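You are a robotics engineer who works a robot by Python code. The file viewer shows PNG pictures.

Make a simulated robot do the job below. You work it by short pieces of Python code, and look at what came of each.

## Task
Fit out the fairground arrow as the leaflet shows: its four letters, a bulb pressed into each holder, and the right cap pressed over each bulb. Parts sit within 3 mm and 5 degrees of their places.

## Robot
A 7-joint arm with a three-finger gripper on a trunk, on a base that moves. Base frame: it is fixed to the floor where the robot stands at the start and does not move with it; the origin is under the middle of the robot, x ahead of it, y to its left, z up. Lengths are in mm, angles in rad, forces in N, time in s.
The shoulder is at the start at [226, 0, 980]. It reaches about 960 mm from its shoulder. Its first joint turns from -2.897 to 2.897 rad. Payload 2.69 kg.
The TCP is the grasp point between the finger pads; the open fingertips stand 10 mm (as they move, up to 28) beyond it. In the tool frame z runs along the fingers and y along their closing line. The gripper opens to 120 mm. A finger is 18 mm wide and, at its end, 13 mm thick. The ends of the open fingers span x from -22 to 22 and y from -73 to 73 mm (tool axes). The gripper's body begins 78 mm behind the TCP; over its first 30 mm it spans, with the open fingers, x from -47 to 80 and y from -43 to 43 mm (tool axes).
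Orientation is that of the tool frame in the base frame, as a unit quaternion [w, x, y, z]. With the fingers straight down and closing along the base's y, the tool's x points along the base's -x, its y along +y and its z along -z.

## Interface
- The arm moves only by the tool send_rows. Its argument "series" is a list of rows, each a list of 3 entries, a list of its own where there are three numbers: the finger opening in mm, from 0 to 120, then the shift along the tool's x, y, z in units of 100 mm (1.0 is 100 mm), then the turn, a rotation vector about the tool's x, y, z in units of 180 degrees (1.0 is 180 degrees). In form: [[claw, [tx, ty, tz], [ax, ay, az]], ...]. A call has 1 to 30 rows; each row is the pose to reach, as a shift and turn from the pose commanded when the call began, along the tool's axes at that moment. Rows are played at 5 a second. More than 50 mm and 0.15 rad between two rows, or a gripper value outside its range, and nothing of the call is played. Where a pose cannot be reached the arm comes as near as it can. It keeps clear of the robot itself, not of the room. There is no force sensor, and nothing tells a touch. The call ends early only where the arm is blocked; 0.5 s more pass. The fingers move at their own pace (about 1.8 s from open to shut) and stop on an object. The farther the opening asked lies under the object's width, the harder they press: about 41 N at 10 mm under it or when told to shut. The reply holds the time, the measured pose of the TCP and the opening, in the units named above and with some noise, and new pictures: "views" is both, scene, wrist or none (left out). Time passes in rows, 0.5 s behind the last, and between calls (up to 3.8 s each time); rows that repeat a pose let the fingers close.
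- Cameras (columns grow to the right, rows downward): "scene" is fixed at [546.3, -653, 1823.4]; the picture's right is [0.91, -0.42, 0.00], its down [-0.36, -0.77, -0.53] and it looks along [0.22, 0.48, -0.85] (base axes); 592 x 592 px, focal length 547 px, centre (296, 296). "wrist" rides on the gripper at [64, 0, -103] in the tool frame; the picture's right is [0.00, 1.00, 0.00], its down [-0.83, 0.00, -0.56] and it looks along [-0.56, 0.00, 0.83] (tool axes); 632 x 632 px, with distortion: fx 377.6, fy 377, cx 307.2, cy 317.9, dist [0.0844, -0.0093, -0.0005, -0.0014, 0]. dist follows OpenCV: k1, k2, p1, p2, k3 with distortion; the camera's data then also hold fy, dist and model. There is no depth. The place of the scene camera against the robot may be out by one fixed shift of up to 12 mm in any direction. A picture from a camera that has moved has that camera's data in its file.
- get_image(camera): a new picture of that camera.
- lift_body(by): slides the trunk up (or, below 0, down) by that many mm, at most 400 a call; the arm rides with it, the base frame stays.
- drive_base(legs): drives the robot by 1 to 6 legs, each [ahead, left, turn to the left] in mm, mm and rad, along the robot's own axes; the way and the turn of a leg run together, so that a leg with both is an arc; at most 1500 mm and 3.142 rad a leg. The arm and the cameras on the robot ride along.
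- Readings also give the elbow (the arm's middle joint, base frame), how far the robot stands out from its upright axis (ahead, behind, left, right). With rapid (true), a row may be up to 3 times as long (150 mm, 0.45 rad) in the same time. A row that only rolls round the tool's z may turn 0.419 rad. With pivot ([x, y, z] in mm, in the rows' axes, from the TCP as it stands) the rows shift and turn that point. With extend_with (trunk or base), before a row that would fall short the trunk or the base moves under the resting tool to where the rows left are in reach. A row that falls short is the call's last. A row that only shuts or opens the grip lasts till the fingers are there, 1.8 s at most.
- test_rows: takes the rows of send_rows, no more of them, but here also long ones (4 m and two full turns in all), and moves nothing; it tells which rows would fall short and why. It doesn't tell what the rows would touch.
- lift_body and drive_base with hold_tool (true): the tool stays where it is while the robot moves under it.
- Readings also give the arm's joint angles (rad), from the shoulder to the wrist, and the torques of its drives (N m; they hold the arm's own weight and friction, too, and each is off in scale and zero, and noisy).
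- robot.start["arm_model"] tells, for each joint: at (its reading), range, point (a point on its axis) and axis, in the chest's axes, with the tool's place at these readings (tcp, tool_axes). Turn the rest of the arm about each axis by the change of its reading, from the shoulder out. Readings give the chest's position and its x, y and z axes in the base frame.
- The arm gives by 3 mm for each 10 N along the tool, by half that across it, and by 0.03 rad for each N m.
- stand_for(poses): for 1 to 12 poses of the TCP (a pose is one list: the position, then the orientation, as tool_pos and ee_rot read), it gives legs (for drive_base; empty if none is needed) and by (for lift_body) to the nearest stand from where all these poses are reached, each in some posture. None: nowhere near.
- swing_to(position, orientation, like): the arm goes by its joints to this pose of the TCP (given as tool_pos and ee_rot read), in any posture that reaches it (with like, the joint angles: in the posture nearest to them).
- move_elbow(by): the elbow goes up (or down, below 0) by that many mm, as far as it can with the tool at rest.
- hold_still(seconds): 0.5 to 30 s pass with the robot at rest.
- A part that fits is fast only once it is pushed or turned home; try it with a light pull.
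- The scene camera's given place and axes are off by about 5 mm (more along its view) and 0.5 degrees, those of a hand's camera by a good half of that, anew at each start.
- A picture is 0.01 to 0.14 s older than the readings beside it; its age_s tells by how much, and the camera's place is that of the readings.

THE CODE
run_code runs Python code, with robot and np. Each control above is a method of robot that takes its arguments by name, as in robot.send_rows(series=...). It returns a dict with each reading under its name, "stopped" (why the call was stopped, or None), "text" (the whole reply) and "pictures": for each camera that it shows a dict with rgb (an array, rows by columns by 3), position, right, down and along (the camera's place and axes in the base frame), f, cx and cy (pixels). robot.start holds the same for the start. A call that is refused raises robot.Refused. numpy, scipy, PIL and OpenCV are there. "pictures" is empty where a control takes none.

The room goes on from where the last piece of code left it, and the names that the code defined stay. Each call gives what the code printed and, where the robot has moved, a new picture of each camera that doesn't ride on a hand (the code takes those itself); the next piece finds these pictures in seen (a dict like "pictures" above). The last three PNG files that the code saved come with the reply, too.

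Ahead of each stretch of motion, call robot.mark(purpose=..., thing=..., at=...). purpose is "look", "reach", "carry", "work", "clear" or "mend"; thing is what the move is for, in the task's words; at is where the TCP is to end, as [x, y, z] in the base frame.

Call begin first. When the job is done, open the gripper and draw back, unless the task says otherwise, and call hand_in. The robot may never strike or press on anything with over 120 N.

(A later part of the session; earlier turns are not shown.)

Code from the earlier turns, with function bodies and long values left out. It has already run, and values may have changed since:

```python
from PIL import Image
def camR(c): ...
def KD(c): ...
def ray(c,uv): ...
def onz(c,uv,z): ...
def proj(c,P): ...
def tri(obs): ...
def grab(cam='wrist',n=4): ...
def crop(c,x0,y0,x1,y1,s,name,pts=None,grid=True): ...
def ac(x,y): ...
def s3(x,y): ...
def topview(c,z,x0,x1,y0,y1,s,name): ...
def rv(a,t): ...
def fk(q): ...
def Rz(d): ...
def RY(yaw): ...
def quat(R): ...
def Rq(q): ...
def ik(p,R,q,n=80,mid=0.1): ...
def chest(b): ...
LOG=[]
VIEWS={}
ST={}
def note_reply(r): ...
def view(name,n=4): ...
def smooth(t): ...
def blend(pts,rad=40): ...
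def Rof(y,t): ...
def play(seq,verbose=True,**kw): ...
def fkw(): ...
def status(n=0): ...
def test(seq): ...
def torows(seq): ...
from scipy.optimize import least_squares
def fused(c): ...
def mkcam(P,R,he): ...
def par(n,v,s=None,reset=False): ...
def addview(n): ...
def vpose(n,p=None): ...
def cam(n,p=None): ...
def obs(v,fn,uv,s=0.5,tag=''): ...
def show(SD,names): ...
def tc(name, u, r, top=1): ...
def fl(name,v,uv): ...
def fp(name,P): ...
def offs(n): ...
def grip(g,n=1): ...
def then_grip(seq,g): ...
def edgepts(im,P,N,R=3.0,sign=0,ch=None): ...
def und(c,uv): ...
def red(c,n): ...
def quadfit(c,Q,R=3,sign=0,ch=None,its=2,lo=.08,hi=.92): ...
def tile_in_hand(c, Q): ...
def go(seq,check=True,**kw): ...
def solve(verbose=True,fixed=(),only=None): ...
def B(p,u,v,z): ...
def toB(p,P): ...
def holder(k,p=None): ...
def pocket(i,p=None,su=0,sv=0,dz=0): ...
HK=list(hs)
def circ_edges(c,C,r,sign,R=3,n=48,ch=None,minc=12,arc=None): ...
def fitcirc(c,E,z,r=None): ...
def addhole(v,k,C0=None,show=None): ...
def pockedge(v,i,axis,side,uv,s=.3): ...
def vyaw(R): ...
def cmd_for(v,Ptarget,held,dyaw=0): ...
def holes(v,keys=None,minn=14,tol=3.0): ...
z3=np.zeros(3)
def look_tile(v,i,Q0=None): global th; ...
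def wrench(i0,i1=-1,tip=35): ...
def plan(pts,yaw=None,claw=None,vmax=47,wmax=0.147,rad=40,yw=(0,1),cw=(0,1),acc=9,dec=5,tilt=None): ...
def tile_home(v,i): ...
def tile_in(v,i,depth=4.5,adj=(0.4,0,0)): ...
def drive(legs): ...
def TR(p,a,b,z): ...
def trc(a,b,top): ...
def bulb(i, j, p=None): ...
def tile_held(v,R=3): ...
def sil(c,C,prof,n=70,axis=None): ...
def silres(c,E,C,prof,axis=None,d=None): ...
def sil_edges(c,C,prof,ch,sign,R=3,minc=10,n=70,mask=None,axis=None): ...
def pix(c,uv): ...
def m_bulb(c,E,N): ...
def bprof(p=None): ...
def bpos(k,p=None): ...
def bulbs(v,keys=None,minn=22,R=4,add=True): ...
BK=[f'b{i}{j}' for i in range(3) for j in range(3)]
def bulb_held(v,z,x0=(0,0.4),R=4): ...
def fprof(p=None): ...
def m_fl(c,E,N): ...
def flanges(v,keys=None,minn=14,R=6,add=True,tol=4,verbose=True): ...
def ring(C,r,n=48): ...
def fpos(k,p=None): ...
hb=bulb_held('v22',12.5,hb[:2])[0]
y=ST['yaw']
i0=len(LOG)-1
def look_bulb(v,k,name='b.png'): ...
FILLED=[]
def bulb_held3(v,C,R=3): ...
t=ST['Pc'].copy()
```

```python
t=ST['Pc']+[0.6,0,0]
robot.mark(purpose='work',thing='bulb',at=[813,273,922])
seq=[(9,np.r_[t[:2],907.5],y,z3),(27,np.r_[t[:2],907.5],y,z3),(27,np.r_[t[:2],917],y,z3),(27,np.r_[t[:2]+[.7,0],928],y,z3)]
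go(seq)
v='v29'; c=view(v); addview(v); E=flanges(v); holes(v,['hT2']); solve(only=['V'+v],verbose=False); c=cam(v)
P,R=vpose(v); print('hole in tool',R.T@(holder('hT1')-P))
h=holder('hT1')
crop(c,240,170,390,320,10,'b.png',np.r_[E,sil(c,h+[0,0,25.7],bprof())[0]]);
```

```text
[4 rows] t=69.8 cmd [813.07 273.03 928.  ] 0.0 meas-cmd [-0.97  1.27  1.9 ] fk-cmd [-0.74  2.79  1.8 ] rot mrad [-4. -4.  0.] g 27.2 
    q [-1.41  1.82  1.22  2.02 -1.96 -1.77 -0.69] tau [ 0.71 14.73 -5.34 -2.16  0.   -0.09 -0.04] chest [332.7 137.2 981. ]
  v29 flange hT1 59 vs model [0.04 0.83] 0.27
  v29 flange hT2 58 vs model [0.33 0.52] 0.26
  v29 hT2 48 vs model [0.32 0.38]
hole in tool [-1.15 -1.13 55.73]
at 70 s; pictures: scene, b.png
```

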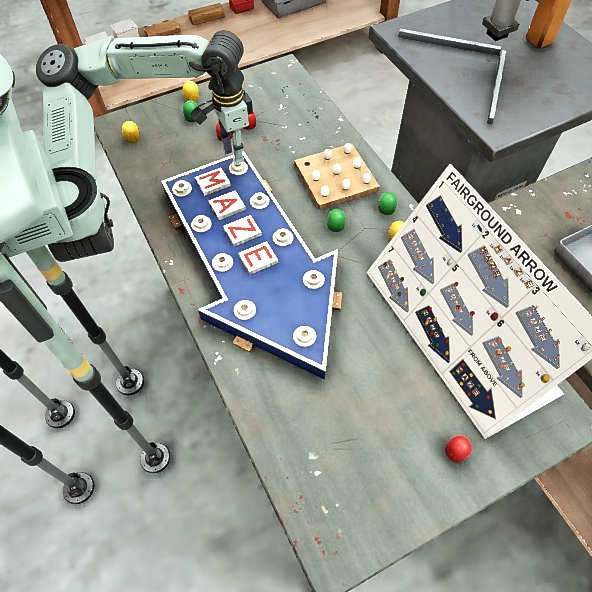

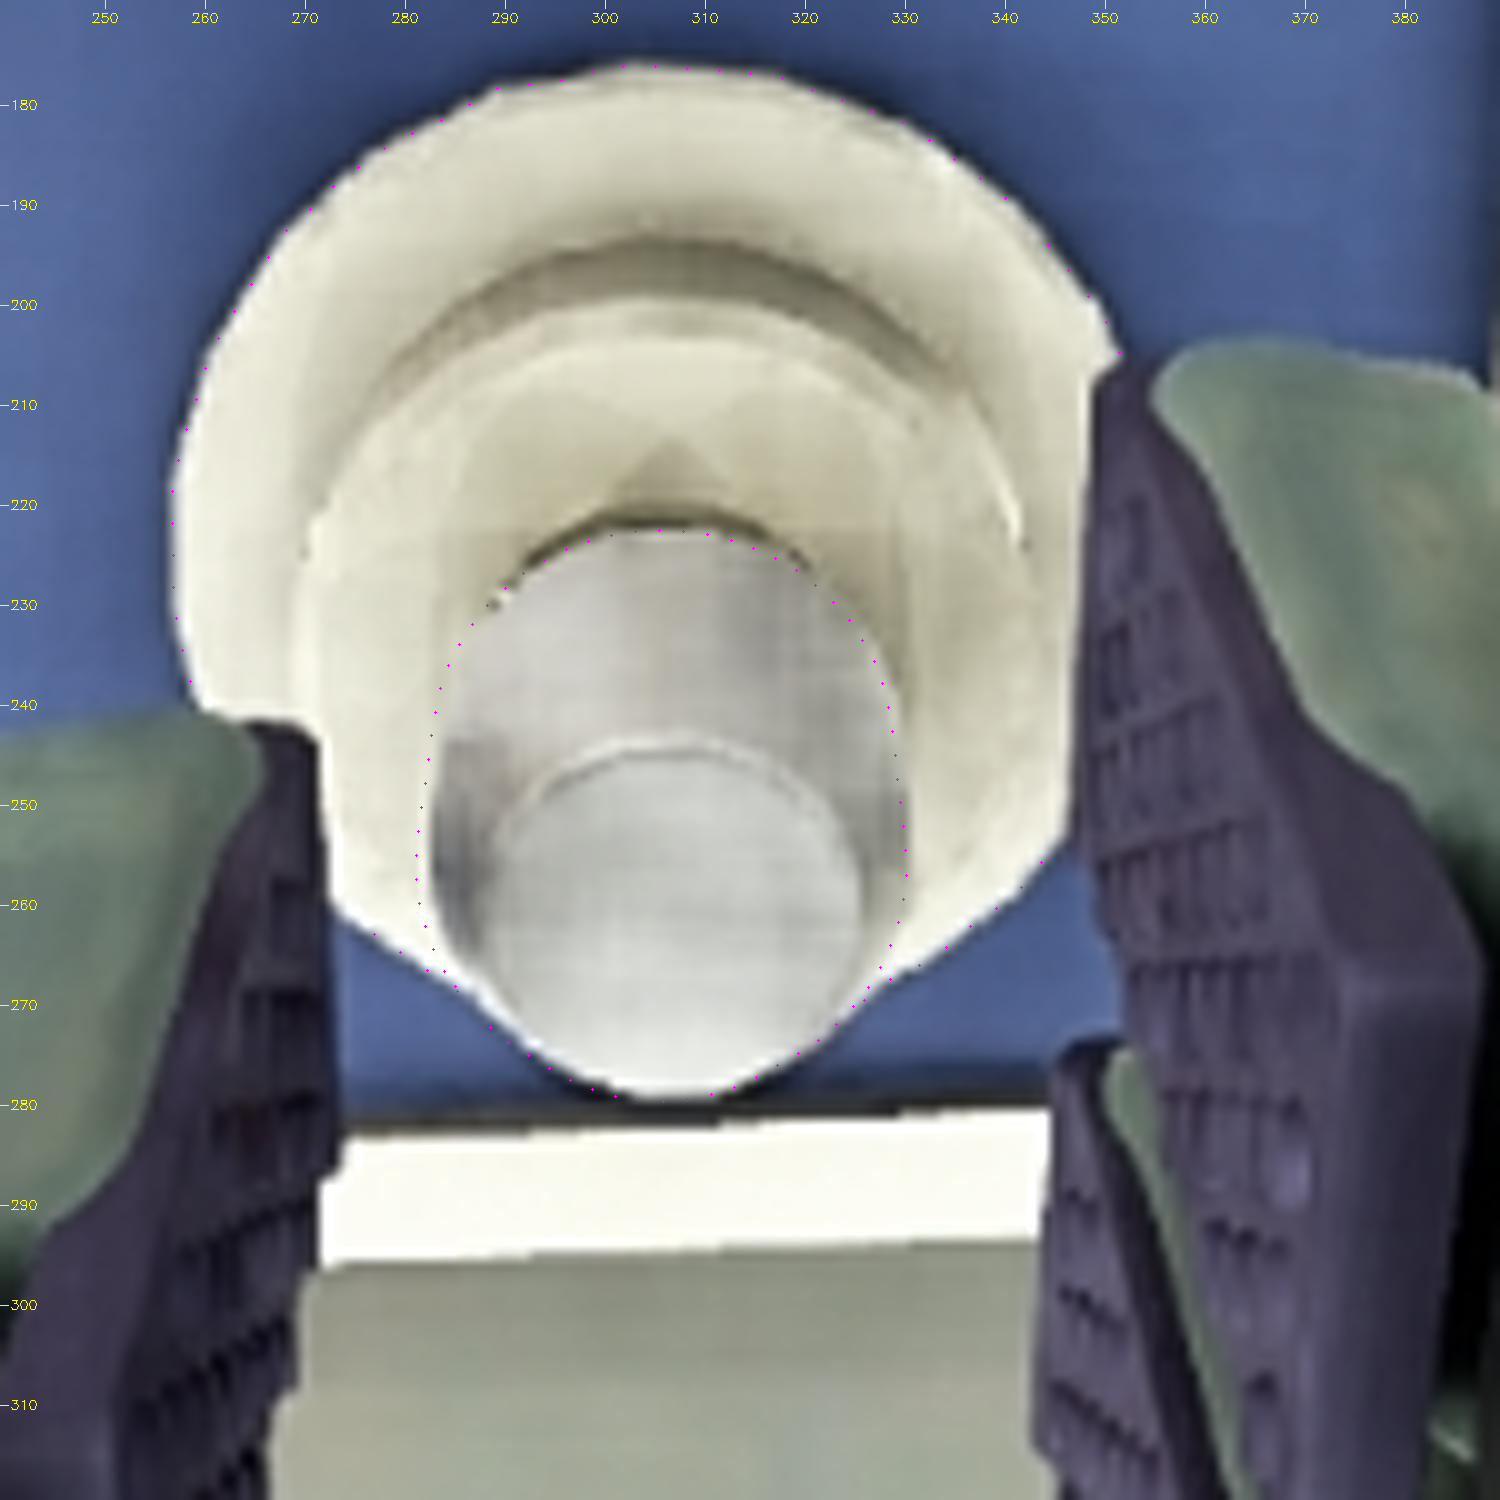

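```python
tgt=cmd_for('v29',h+[0,0,25.7],np.array([0,-0.5,24.7])); print(tgt-ST['Pc'])
i0=len(LOG)-1
t=tgt.copy()
go([(0,ST['Pc'].copy(),y,z3)]+[(0,t+[0,0,dz],y,z3) for dz in (1,-4,-10,-16)]); print(wrench(i0,tip=25))
def look_press(v,k,name='b.png',tip=24.7):
    c=view(v); addview(v); E=flanges(v,verbose=False); E2=holes(v,[h for h in HK if h!=k and h not in FILLED]); solve(only=['V'+v],verbose=False)
    P,R=vpose(v); hh=R.T@(holder(k)-P)
    print('hole in tool',hh,'tips above hole',round(hh[2]-tip,2),'offs',offs(v)[0],'n',len(E))
    c=cam(v); crop(c,230,160,400,330,6,name,E); return hh
look_press('v30','hT1');
```

```text
[ 1.27 -0.78 -5.32]
[5 rows] t=71.6 cmd [814.34 272.26 906.68] 0.0 meas-cmd [-1.34  0.34 17.42] fk-cmd [-0.64 -0.29 18.15] rot mrad [ -2. -14.  -2.] g 0.0 
    q [-1.41  1.82  1.23  2.02 -1.94 -1.75 -0.69] tau [ 1.1   5.67  3.99  2.62 -0.36  0.34  0.02] chest [330.6 134.  979. ]
(array([ 2.82,  1.31, 31.53,  0.27,  0.95,  0.07]), array([ 0.2 , -2.6 , -0.77,  0.17,  0.03, -0.03, -0.01]))
  v30 hT2 48 vs model [-0.32 -0.17]
hole in tool [ 0.77 -0.09 51.54] tips above hole 26.84 offs [-0.96  0.53 18.51] n 123
at 72 s; pictures: scene, b.png
```

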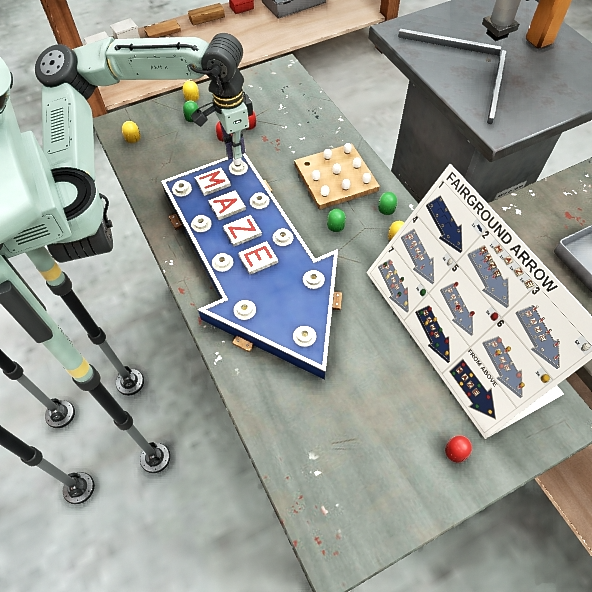

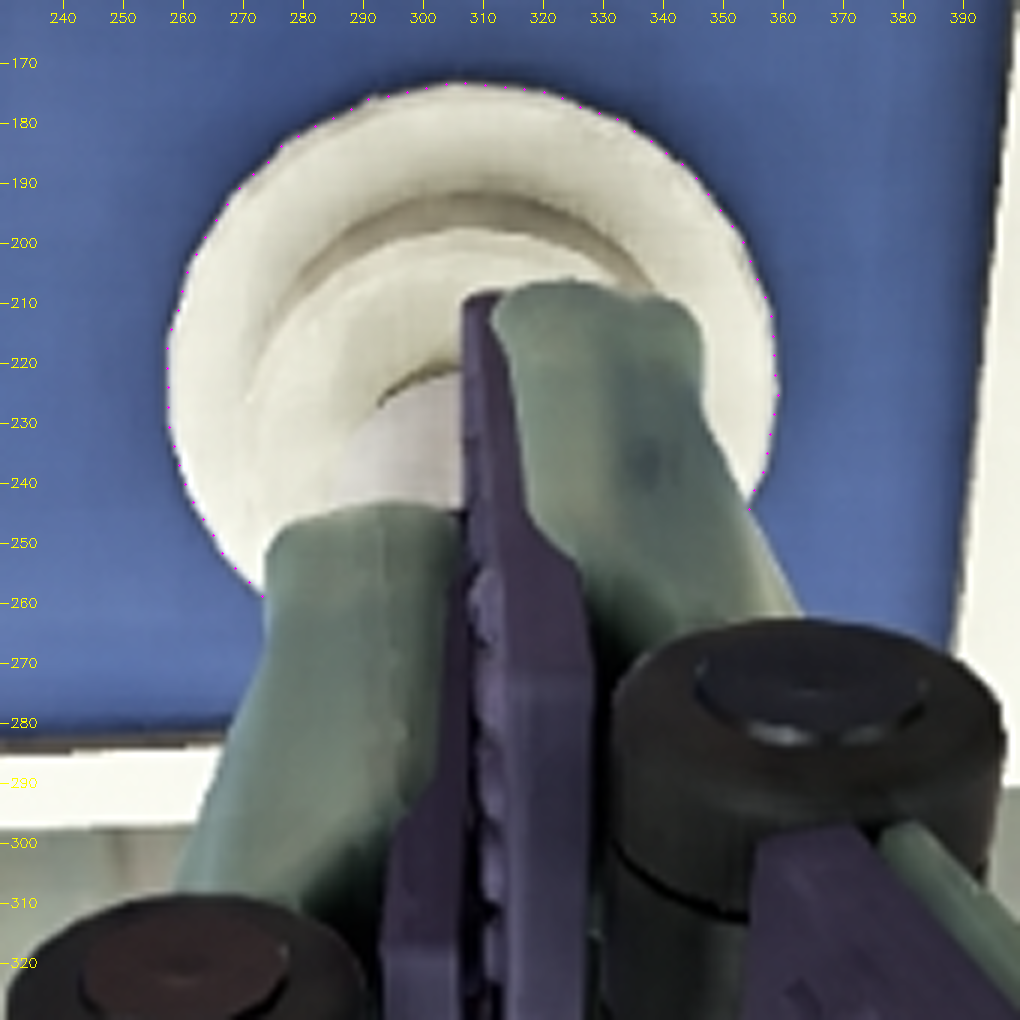

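```python
c=cam('v30')
for hh in (25.7,24,22.7): print(hh,proj(c,h+[-9.72,0,hh-17.06]),proj(c,h+[-9.72*np.cos(.6),-9.72*np.sin(.6),hh-17.06]))
a=crop(c,275,205,325,255,14,None)
b=crop(cam('v15'),120,180,170,230,14,None); d=crop(cam('v16'),245,220,295,270,14,None); e=crop(cam('v15'),331,263,381,313,14,None)
Image.fromarray(np.concatenate([np.concatenate([a,b],1),np.concatenate([d,e],1)],0)).save('a.png')
crop(cam('v22'),285,205,335,255,18,'b.png');
```

```text
25.7 [308.21 221.79] [294.46 226.  ]
24 [308.21 220.24] [294.58 224.42]
22.7 [308.2  219.08] [294.67 223.24]
at 72 s; pictures: a.png, b.png
```

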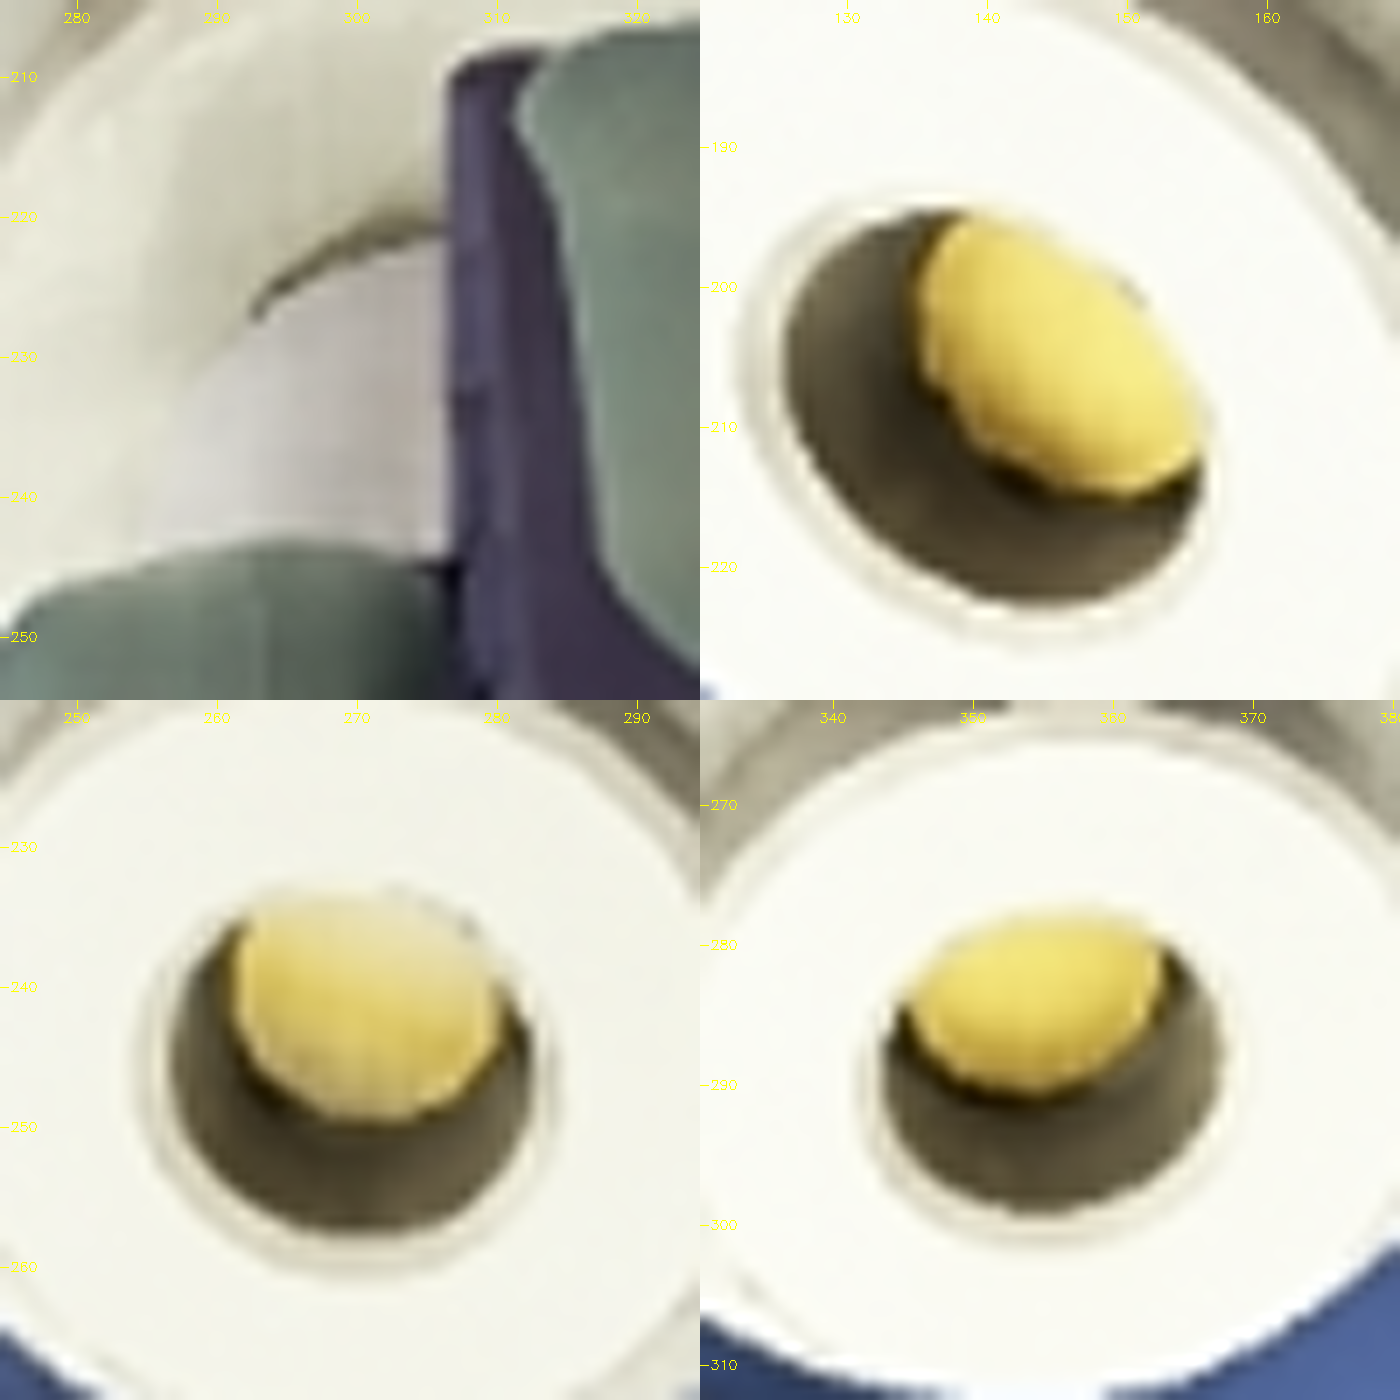

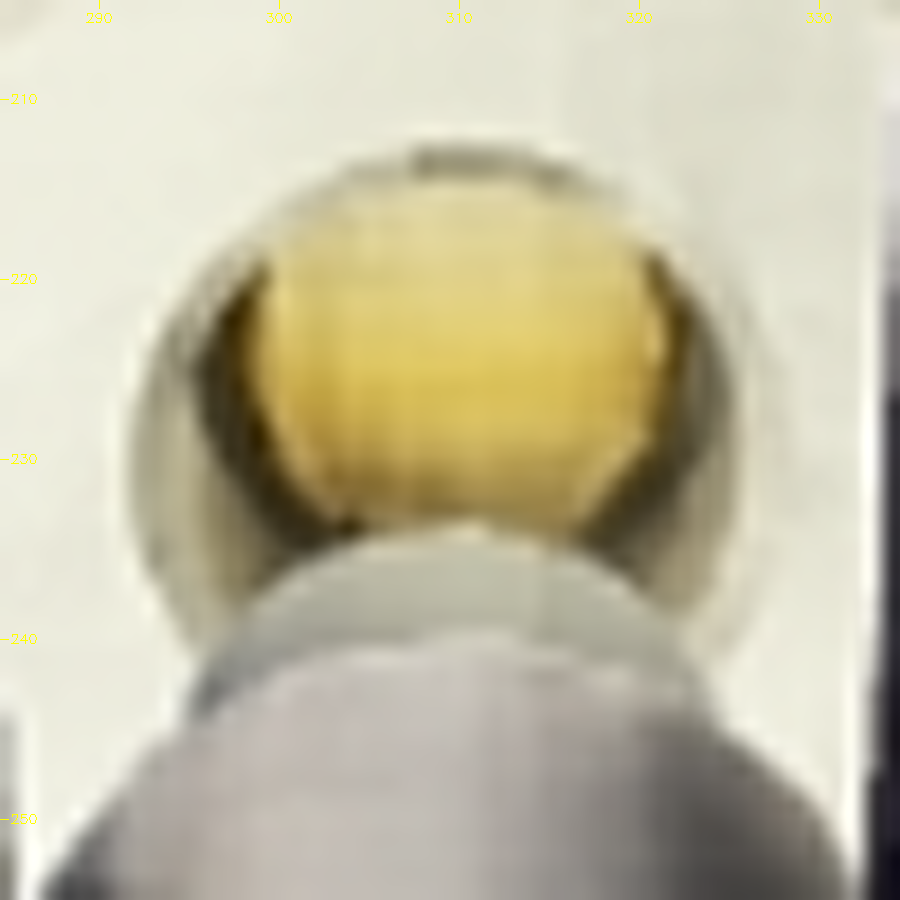

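```python
D=[('v15','hT3',[(135,201),(135.8,206),(140,211.3),(145,214),(150,214.7),(154.5,212.5),(136.5,196)]),('v16','hT1',[(261.3,240),(262.5,245),(266,248.3),(271,249.7),(276,248),(280,243)]),('v15','hT2',[(345.5,285),(349,289),(353.5,290.3),(358,289),(362,285),(363.5,281)]),('v22','hT1',[(298.3,224),(299.7,229.5),(302.5,233),(321.5,224),(320.5,229.5),(317,233.5),(299.5,219),(320.3,219)])]
for v,k,uv in D:
    f=lambda x:np.linalg.norm((onz(cam(v),np.array(uv,float),x[0])-holder(k))[:,:2],axis=1)-x[1]
    r=least_squares(f,[864,5.5]); print(v,k,r.x,np.abs(r.fun).max())
uv=np.array([(310,233.6),(305,234.5),(300,237.3),(296.5,241),(295,244),(315,234.5),(320,237.5),(323,241.5),(324,244)])
T=cam('T')
for r0 in (5.8,6.0,6.2,6.4,6.6,None):
    f=lambda x:np.linalg.norm((onz(T,uv,x[0])-[-1.55,x[1],0])[:,:2],axis=1)-(r0 or x[2])
    r=least_squares(f,[46,.4,6]); print(r0,r.x,'L',r.x[0]-12.5,np.abs(r.fun).max())
```

```text
v15 hT3 [865.78   5.39] 0.1325025187434079
v16 hT1 [866.52   5.17] 0.19603248042706412
v15 hT2 [865.5    5.41] 0.24387627907754794
v22 hT1 [866.73   5.42] 0.08041799461307697
5.8 [46.18  0.45  6.  ] L 33.683940986796635 0.4598040584200582
6.0 [45.54  0.44  6.  ] L 33.03682248458523 0.28616436604472106
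6.2 [44.87  0.43  6.  ] L 32.3729263710461 0.12569518205107766
6.4 [44.2   0.42  6.  ] L 31.6977461800982 0.11598098460988027
6.6 [43.52  0.41  6.  ] L 31.016254144773477 0.242156317061057
None [44.62  0.43  6.27] L 32.12196976238723 0.09720598552642112
at 72 s; pictures: none, as the robot has not moved
```

```python
t=ST['Pc'].copy()
go([(0,t+[0,0,dz],y,z3) for dz in (-4,-7.5)]); print(wrench(i0,tip=25)); look_press('v31','hT1');
c=cam('v31')
for hh in (25.7,24.7): print(hh,proj(c,h+[-9.72,0,hh-17.06]))
crop(c,275,205,325,255,14,'a.png');
```

```text
[2 rows] t=72.1 cmd [814.34 272.26 899.18] 0.0 meas-cmd [-1.34  0.34 24.82] fk-cmd [-0.84  0.58 24.72] rot mrad [ -2. -16.  -2.] g 0.0 
    q [-1.41  1.82  1.23  2.02 -1.94 -1.75 -0.69] tau [ 1.91  1.62  7.74  3.71  0.18  1.04 -0.05] chest [329.8 134.1 978.1]
(array([ 0.15,  1.66, 45.  ,  0.25,  1.18,  0.  ]), array([ 0.58, -4.02, -1.16,  0.22,  0.05, -0.05, -0.01]))
  v31 hT2 48 vs model [-0.47  0.46]
hole in tool [ 0.83 -0.05 51.44] tips above hole 26.74 offs [-0.96  0.51 25.91] n 122
25.7 [308.31 221.77]
24.7 [308.31 220.85]
at 72 s; pictures: scene, b.png, a.png
```

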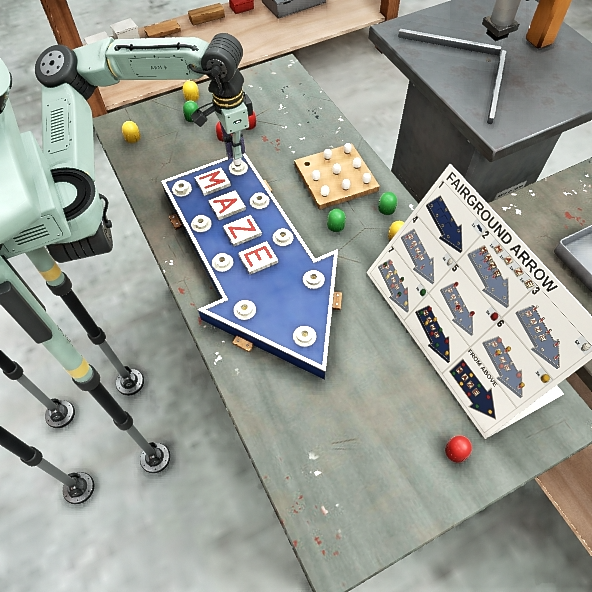

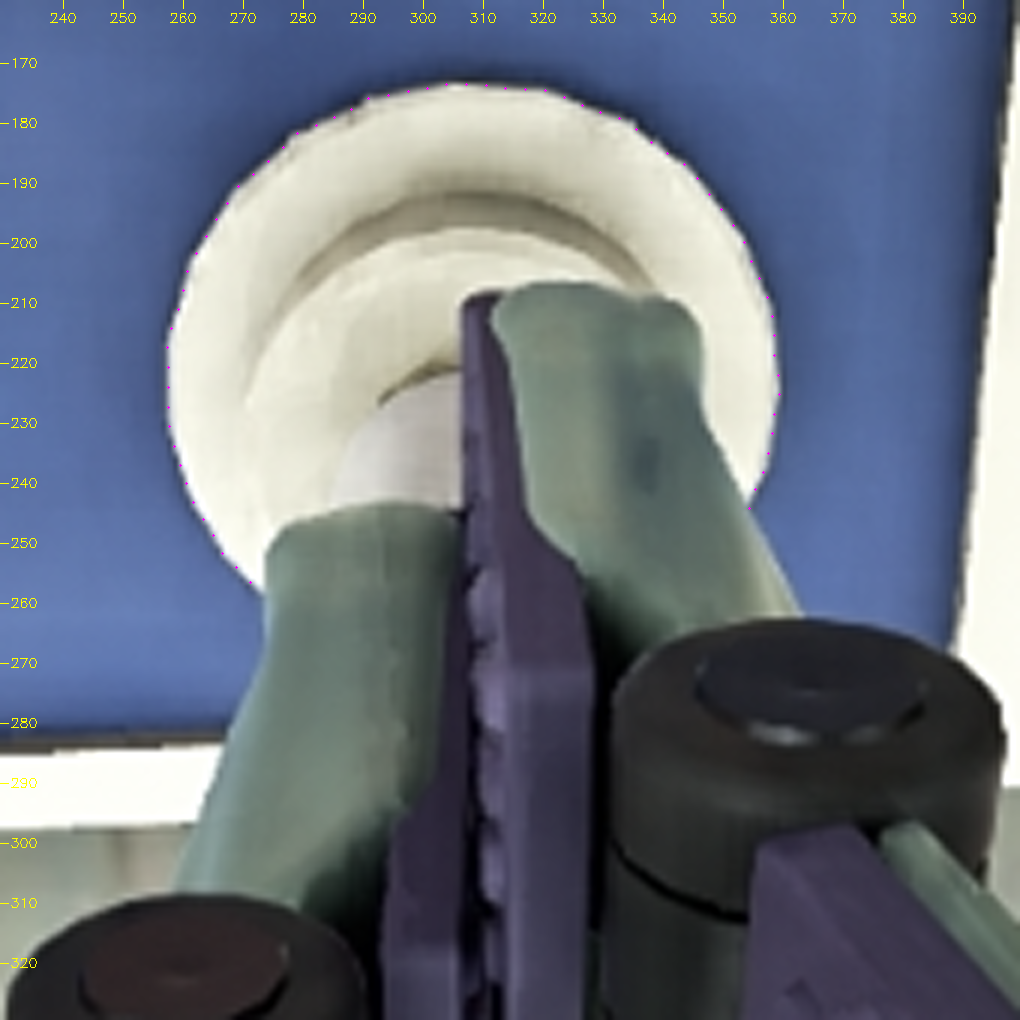

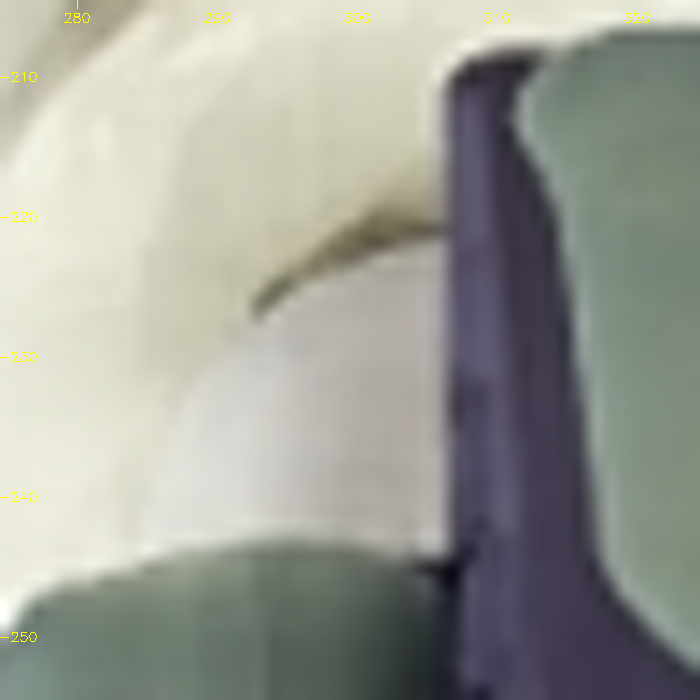

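```python
t=ST['Pc'].copy()
robot.mark(purpose='work',thing='bulb',at=[813.5,272,909])
go([(0,np.r_[t[:2],z],y,z3) for z in (910,920,926)]+[(29,np.r_[t[:2],926],y,z3)])
hh=look_press('v32','hT1'); c=cam('v32')
crop(c,240,170,390,320,6,'b.png',sil(c,h+[0,0,25.7],bprof())[0]);
```

```text
[4 rows] t=73.4 cmd [814.34 272.26 926.  ] 0.0 meas-cmd [ 0.66 -0.06 -0.1 ] fk-cmd [ 0.53 -0.48  0.46] rot mrad [ 0. -2. -2.] g 28.8 
    q [-1.4   1.82  1.22  2.01 -1.95 -1.76 -0.69] tau [ 0.06 14.2  -5.53 -1.8   0.05  0.01 -0.02] chest [332.8 134.9 978.1]
  v32 hT2 48 vs model [0.29 0.06]
hole in tool [ 1.3   0.67 53.36] tips above hole 28.66 offs [ 0.26 -0.33  1.01] n 121
at 73 s; pictures: scene, b.png
```

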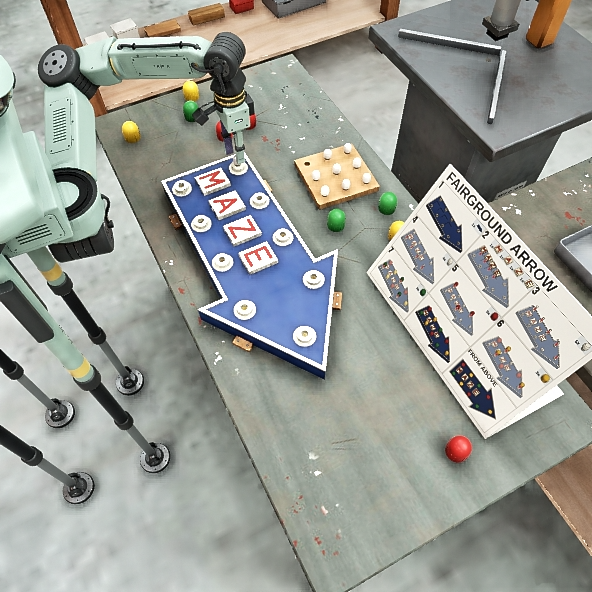

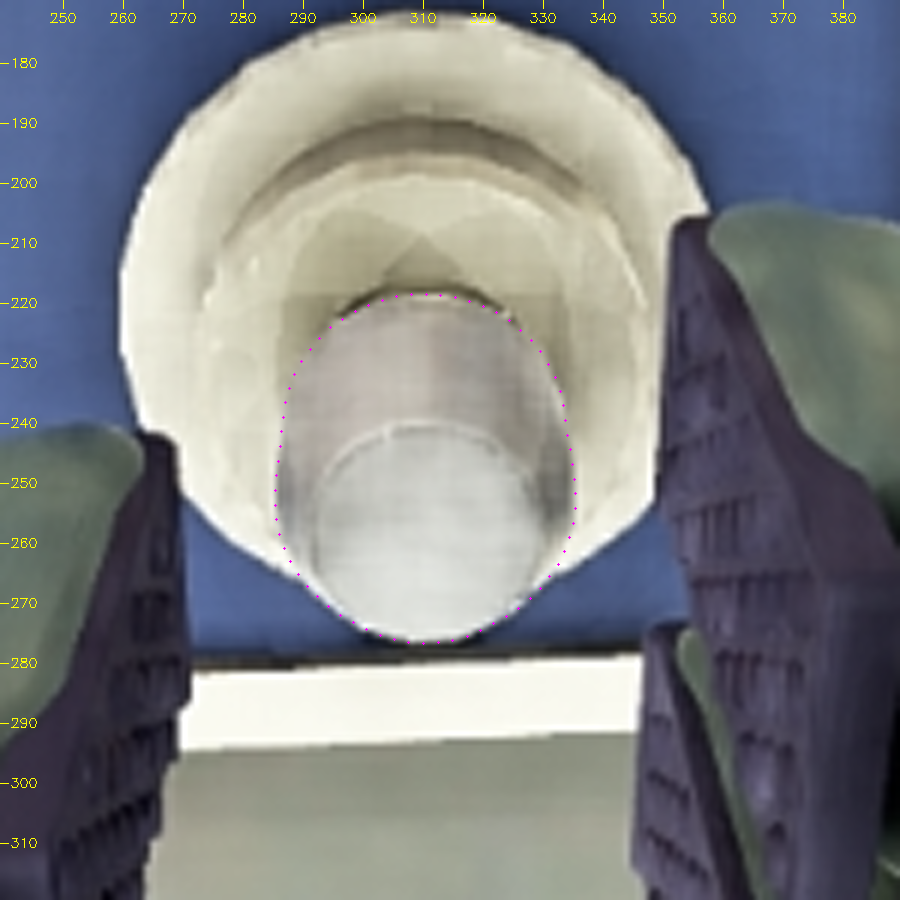

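```python
hb=np.array([0,0.47,10.5])
tgt=cmd_for('v32',h+[0,0,25.7],hb)
go(then_grip(plan([tgt],acc=8,dec=5),9)); i0=len(LOG)-1
hh,b=look_bulb('v33','hT1'); z0=hh[2]; print(bulb_held3('v33',hb))
for n,dz in enumerate((1.5,3.0,4.5)):
    go([(9,tgt+[0,0,dz],y,z3)]); print(wrench(i0,tip=40)[0])
    hh,b=look_bulb(f'v34_{n}','hT1'); print('pull',dz,'rise',hh[2]-z0)
    if hh[2]-z0>0.9: break
```

```text
[4 rows] t=75.3 cmd [813.11 272.43 908.84] 0.0 meas-cmd [-0.61 -0.03  1.16] fk-cmd [ 0.62 -0.16 -0.93] rot mrad [0. 0. 0.] g 18.3 
    q [-1.41  1.8   1.25  2.04 -1.93 -1.74 -0.7 ] tau [ 0.64 14.74 -5.55 -1.99  0.11  0.17  0.  ] chest [333.  135.2 978.5]
  v33 hT2 22 vs model [-0.04  0.51]
 skip hT5 7 [ 69.15 434.76]
hole in tool [-0.06  0.48 35.89] bulb [-0.16  0.49 10.5 ] 0.08 bulb top above hole 25.39 offs [ 0.21 -0.31  0.7 ]
(array([-0.23,  0.5 , 10.64]), np.float64(0.09321419837946987))
[1 rows] t=75.9 cmd [813.11 272.43 910.34] 0.0 meas-cmd [ 0.19 -0.33 -0.24] fk-cmd [ 0.93 -0.22 -1.39] rot mrad [ 0. -2. -2.] g 18.3 
    q [-1.41  1.8   1.25  2.04 -1.93 -1.74 -0.69] tau [ 0.76 15.19 -5.62 -2.16 -0.06 -0.17  0.03] chest [333.1 135.2 978.5]
[ 0.11 -0.22 -1.48 -0.03 -0.34  0.03]
  v34_0 hT2 23 vs model [ 0.12 -0.12]
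 skip hT5 2 [ 74.22 438.84]
hole in tool [ 0.05  0.51 36.76] bulb [-0.22  0.55 10.5 ] 0.08 bulb top above hole 26.26 offs [ 0.23 -0.34  0.07]
pull 1.5 rise 0.8722703374231173
[1 rows] t=76.4 cmd [813.11 272.43 911.84] 0.0 meas-cmd [-0.01 -0.23  0.16] fk-cmd [ 0.1   0.52 -0.66] rot mrad [ 0. -2. -2.] g 18.3 
    q [-1.41  1.8   1.25  2.04 -1.93 -1.74 -0.69] tau [-0.07 14.28 -5.56 -1.6  -0.01 -0.12  0.01] chest [333.1 135.2 978.5]
[ 2.33 -0.68  0.26  0.1   0.34  0.01]
  v34_1 hT2 25 vs model [0.03 0.81]
 skip hT5 5 [ 83.12 492.09]
hole in tool [-0.7   0.12 38.73] bulb [-0.23  0.53 10.5 ] 0.1 bulb top above hole 28.23 offs [-0.51  0.04  0.53]
pull 3.0 rise 2.8373215946120354
at 76 s; pictures: scene, b.png
```

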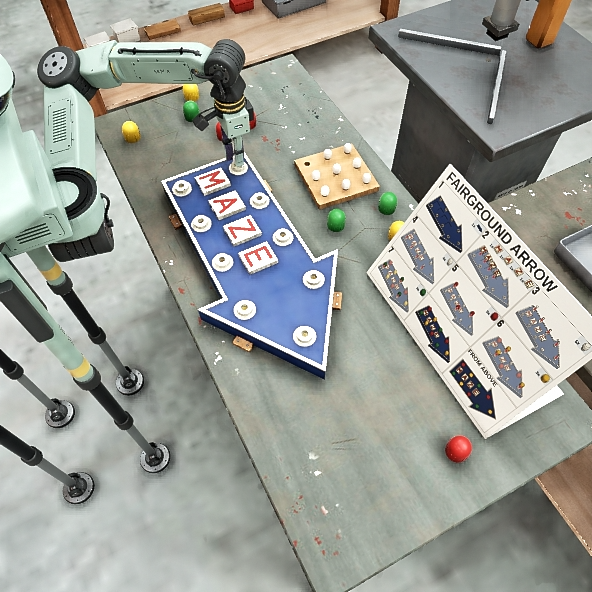

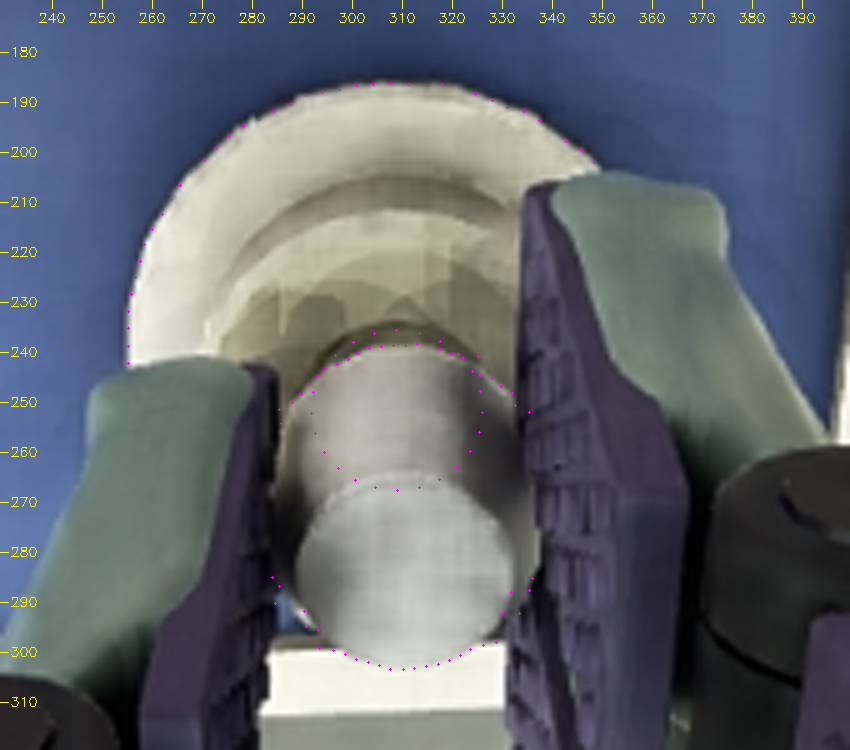

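```python
VN=[35]
def nv(): VN[0]+=1; return f'v{VN[0]}'
BSEAT=25.7; BL=32.3
t=tgt.copy()
robot.mark(purpose='work',thing='bulb',at=list(map(float,t)))
go([(9,t+[0,0,dz],y,z3) for dz in (0,-5,-10)]); print(wrench(i0,tip=40)[0]); hh,b=look_bulb(nv(),'hT1')
FILLED.append('hT1')
OFF={'tray':np.array([-0.6,-0.6,0.8]),'brd':np.array([0.2,-0.6,0.8])}
def fetch_bulb(k,zneutral,zc=940):
    global hb
    Pc=ST['Pc'].copy(); P1=np.r_[Pc[:2],zneutral]; y=ST['yaw']; tl=ST['tilt']
    pre=[(ST['gc'],(Pc+P1)/2,y,tl),(ST['gc'],P1,y,tl),(33,P1,y,tl)]
    tgt=bpos(k)-RY(0)@np.array([0,0.45,9.5])-OFF['tray']
    ST['Pc']=P1; g=ST['gc']; ST['gc']=33
    seq=plan([np.r_[P1[:2],zc],np.r_[tgt[:2],zc-10],tgt],yaw=0,rad=22,acc=8,dec=4); ST['Pc']=Pc; ST['gc']=g
    robot.mark(purpose='clear',thing='bulb',at=list(map(float,P1))); play(pre,verbose=False)
    robot.mark(purpose='reach',thing='bulb',at=list(map(float,tgt)))
    go(then_grip(seq,9))
    v=nv(); view(v); addview(v); BK.remove(k); bulbs(v); solve(only=['V'+v],verbose=False)
    P,R=vpose(v); x=R.T@(bpos(k)-P); hb,E,e=bulb_held(v,x[2]); print('from tray',x,'held',hb,round(e,2),'offs',offs(v)[0])
    OFF['tray']=0.4*OFF['tray']+0.6*offs(v)[0]
    crop(cam(v),150,170,470,480,3,'a.png',E)
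fetch_bulb('b01',t[2]-0.7)
```

```text
[3 rows] t=77.3 cmd [813.11 272.43 898.84] 0.0 meas-cmd [-1.61  0.17  9.26] fk-cmd [-1.2  -0.63  8.26] rot mrad [ 2. -6.  0.] g 18.3 
    q [-1.41  1.79  1.25  2.05 -1.92 -1.74 -0.7 ] tau [ 0.49  9.25  0.03  0.59  0.02  0.1  -0.04] chest [331.2 134.1 979.1]
[ 2.32 -0.04 18.32  0.07  0.55 -0.03]
  v36 hT2 21 vs model [-0.66  0.38]
 skip hT5 1 [ 73.26 479.23]
hole in tool [-0.81  0.24 35.08] bulb [-0.33  0.56 10.5 ] 0.11 bulb top above hole 24.58 offs [-0.79 -0.11  9.88]
[12 rows] t=81.6 cmd [978.49 180.28 871.04] 0.0 meas-cmd [-1.29 -2.28  0.26] fk-cmd [-1.09 -2.16 -0.84] rot mrad [ 2. -2. -2.] g 18.6 
    q [-0.88  1.8   1.48  1.56 -1.8  -1.66 -0.7 ] tau [ 0.57 19.49 -6.15 -1.07 -0.05 -0.03 -0.03] chest [332.1 134.5 978.9]
  v37 b00 55 vs model [ 0.07 -0.14] 0.07
  v37 b10 34 vs model [0.05 0.06] 0.08
  v37 b11 53 vs model [-0.11  0.01] 0.09
  v37 b21 40 vs model [-0.14  0.17] 0.22
from tray [-0.49  1.98  9.  ] held [-0.73  0.52  9.  ] 0.11 offs [-1.1  -2.14  0.3 ]
at 82 s; pictures: scene, b.png, a.png
```

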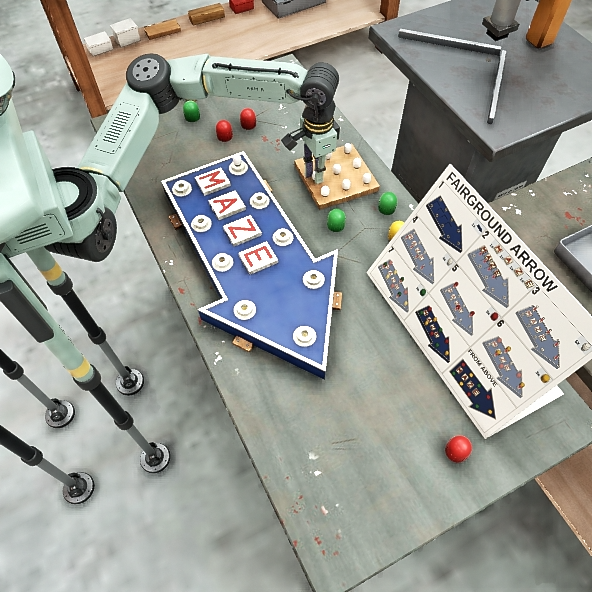

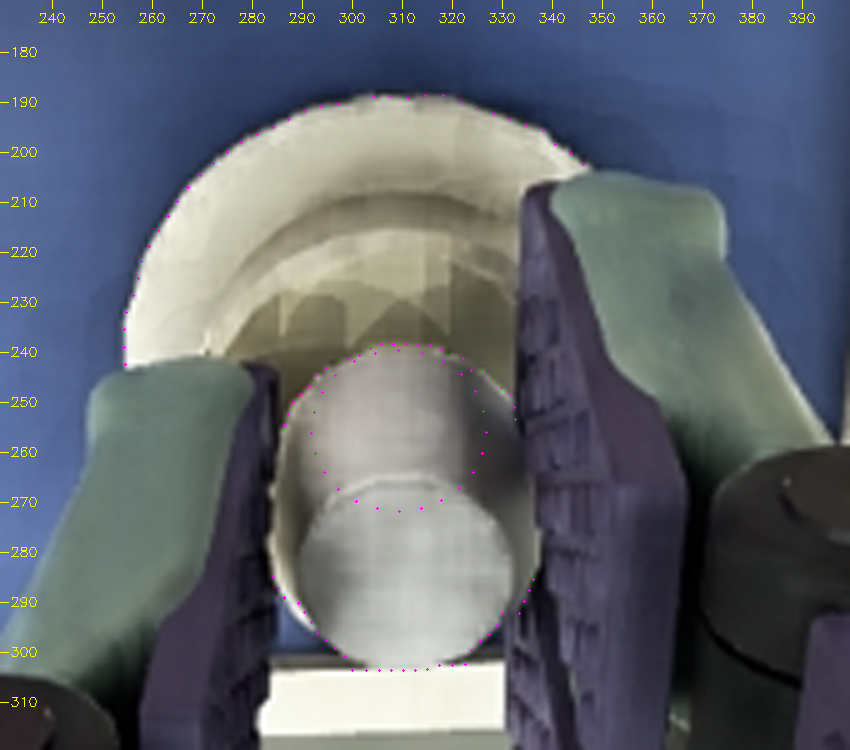

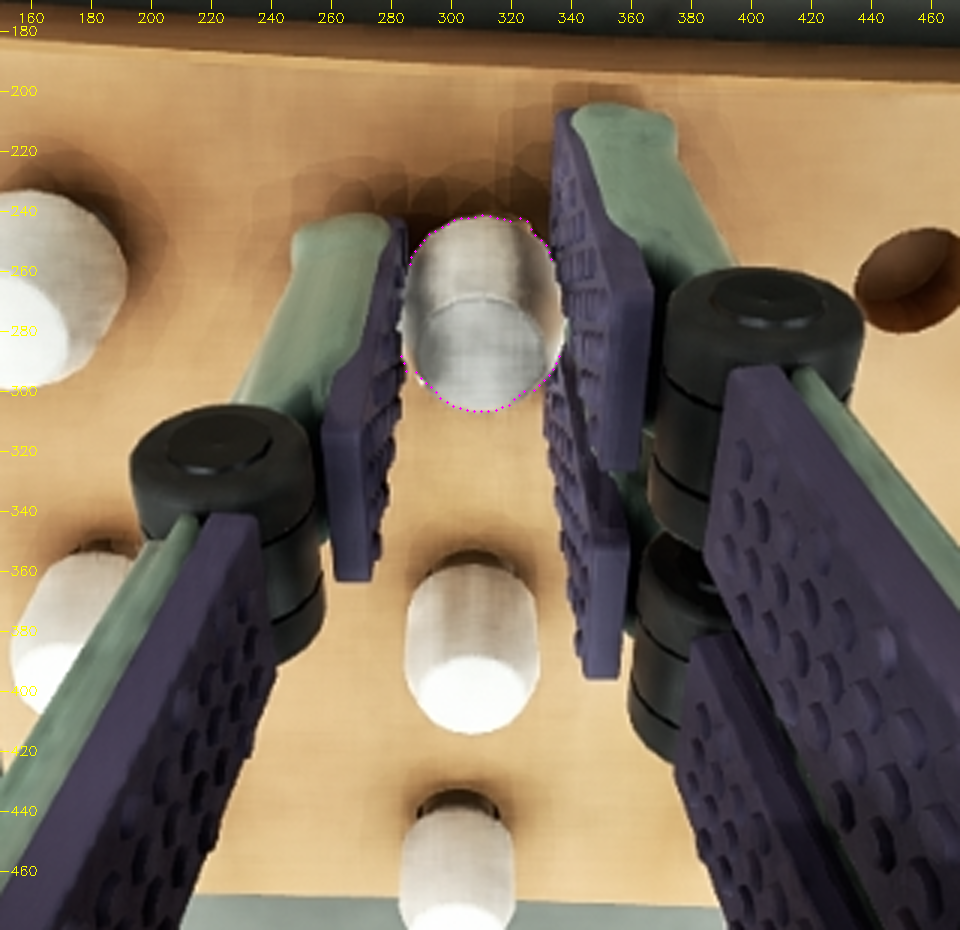

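```python
def carry_bulb(k,zc=950,hov=9):
    h=holder(k); tgt=h+[0,0,hov+.9]-RY(0)@(hb+[0,0,BL])-OFF['brd']
    robot.mark(purpose='carry',thing='bulb',at=[float(h[0]),float(h[1]),909])
    seq=plan([np.r_[ST['Pc'][:2],zc],np.r_[tgt[:2],zc],tgt],rad=22,acc=6,dec=3)
    go(seq); v=nv(); hh,b=look_bulb(v,k); crop(cam(v),0,0,632,520,1.5,'a.png'); return v,hh,b
def seat_bulb(v,k,b,press=10.5):
    global i0
    h=holder(k); held=np.r_[b[:2],hb[2]]
    tgt=cmd_for(v,h+[0,0,BSEAT],held); print('corr',tgt-ST['Pc']); y=ST['yaw']; tl=ST['tilt']; H=ST['Pc'][2]-tgt[2]
    i0=len(LOG)-1
    go([(9,tgt+[0,0,dz],y,tl) for dz in (max(H-4,11),8.5,5,1)],verbose=False)
    f=wrench(i0,tip=42)[0]; print('entered',f); 
    return tgt,f
def press_bulb(k,tgt,press=10.5):
    robot.mark(purpose='work',thing='bulb',at=list(map(float,tgt)))
    y=ST['yaw']; tl=ST['tilt']
    go([(9,tgt+[0,0,dz],y,tl) for dz in (-3,-7.5,-press)]); print('pressed',wrench(i0,tip=42)[0])
    v=nv(); hh,b=look_bulb(v,k); print(bulb_held3(v,hb)); FILLED.append(k); return hh
v,hh,b=carry_bulb('hT2')
```

```text
[12 rows] t=84.4 cmd [817.69 152.76 924.04] 0.0 meas-cmd [-0.39 -0.56 -0.24] fk-cmd [-1.38 -1.12 -0.33] rot mrad [ 2. -2. -4.] g 18.2 
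    q [-1.16  1.88  1.24  2.08 -2.01 -1.69 -1.  ] tau [ 0.85 13.38 -5.18 -2.38  0.05 -0.02 -0.06] chest [332.1 134.5 979.2]
  v38 hT3 48 vs model [-0.01  0.07]
hole in tool [-1.82  0.46 50.46] bulb [-0.77  0.47  9.  ] 0.09 bulb top above hole 41.46 offs [-0.97 -0.51  0.06]
at 84 s; pictures: scene, b.png, a.png
```

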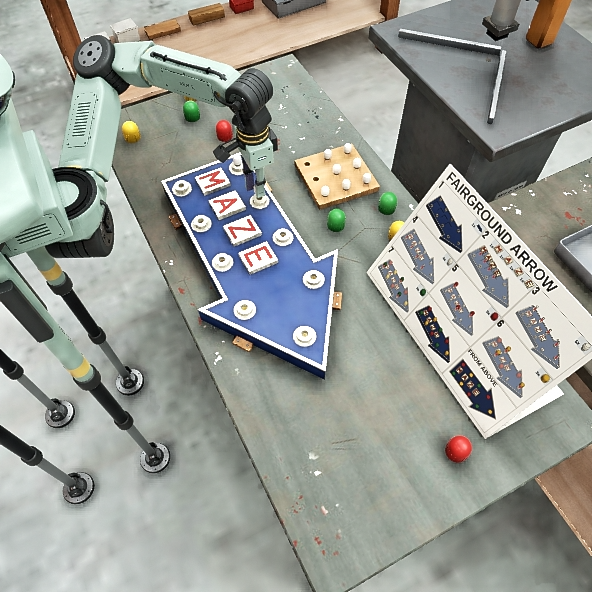

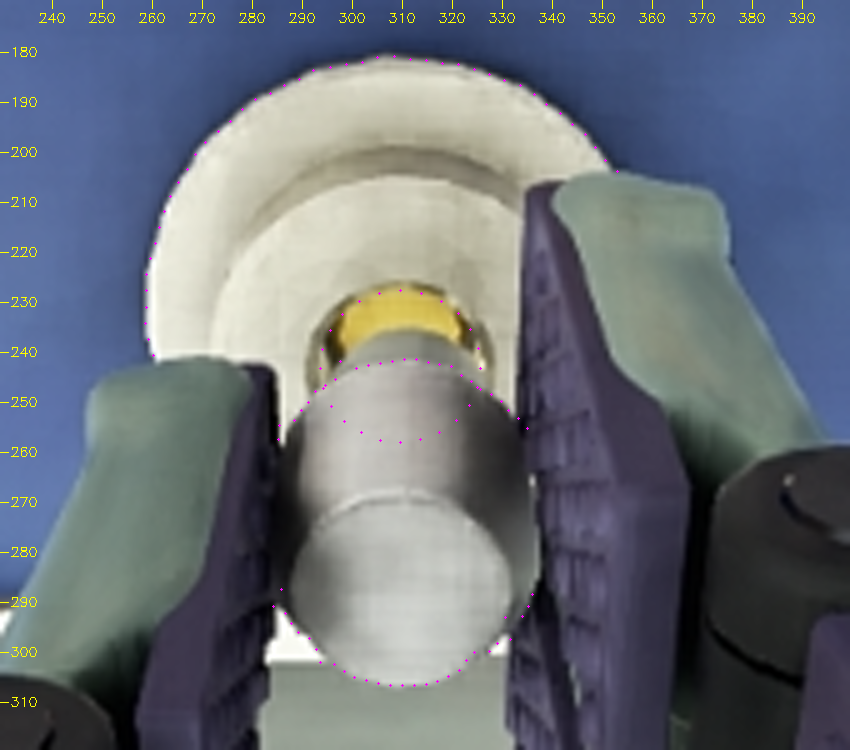

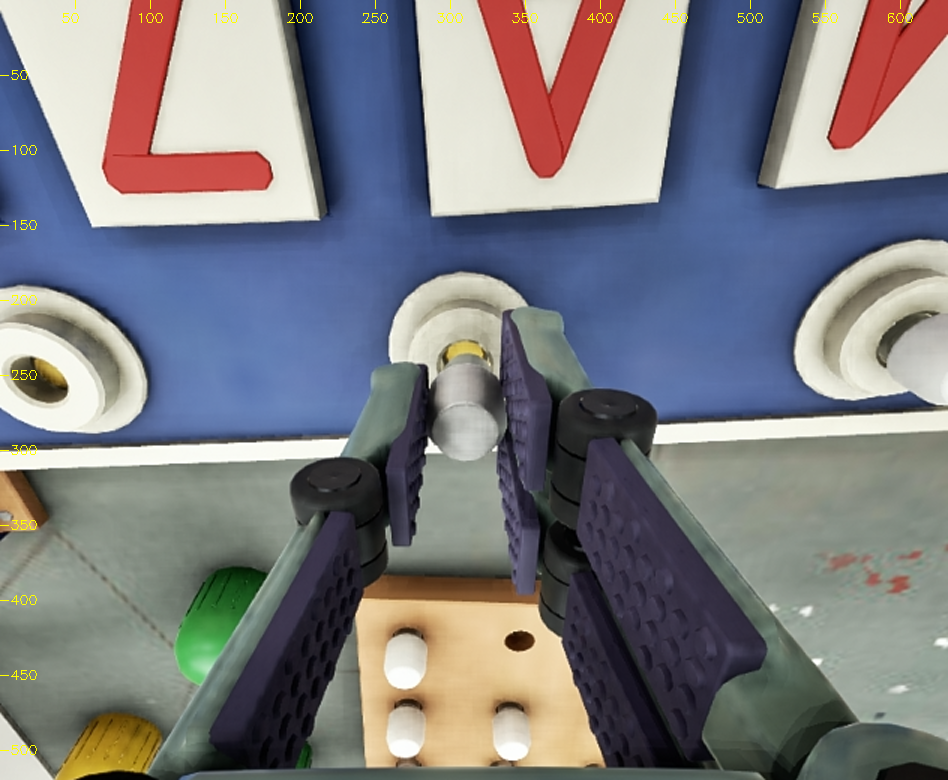

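```python
def seat_bulb(v,k,b,press=10.5):
    global i0,zneu
    h=holder(k); held=np.r_[b[:2],hb[2]]
    tgt=cmd_for(v,h+[0,0,BSEAT],held); print('corr',tgt-ST['Pc']); y=ST['yaw']; tl=ST['tilt']; H=ST['Pc'][2]-tgt[2]
    i0=len(LOG)-1
    robot.mark(purpose='work',thing='bulb',at=list(map(float,tgt)))
    go([(9,tgt+[0,0,dz],y,tl) for dz in (max(H-4,11),8.5,5,0,-6,-press)]); f=wrench(i0,tip=42)[0]; print('pressed',f)
    v=nv(); hh,b=look_bulb(v,k); b3=bulb_held3(v,hb); print(b3,'depth',hh[2]-b3[0][2]); FILLED.append(k)
    zneu=tgt[2]+(hh[2]-hb[2]-BSEAT)-0.8
    return hh
hh=seat_bulb(v,'hT2',b)
```

```text
corr [  1.12  -0.03 -15.76]
[6 rows] t=85.8 cmd [818.82 152.73 897.79] 0.0 meas-cmd [-0.52 -0.63 10.61] fk-cmd [-1.18 -0.44  9.96] rot mrad [-4. -6.  0.] g 18.2 
    q [-1.16  1.86  1.27  2.1  -1.97 -1.66 -1.  ] tau [ 0.33  9.    0.26  0.07  0.48  0.32 -0.04] chest [330.8 135.4 981.1]
pressed [ 0.09 -0.95 18.88  0.35  0.6   0.02]
  v39 hT3 21 vs model [ 0.71 -0.43]
hole in tool [-0.56  0.6  34.06] bulb [-0.85  0.55  9.  ] 0.1 bulb top above hole 25.06 offs [-0.96 -0.5   9.91]
(array([-0.6 ,  0.54,  8.5 ]), np.float64(0.09503511400442832)) depth 25.55581944124316
at 86 s; pictures: scene, b.png
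```

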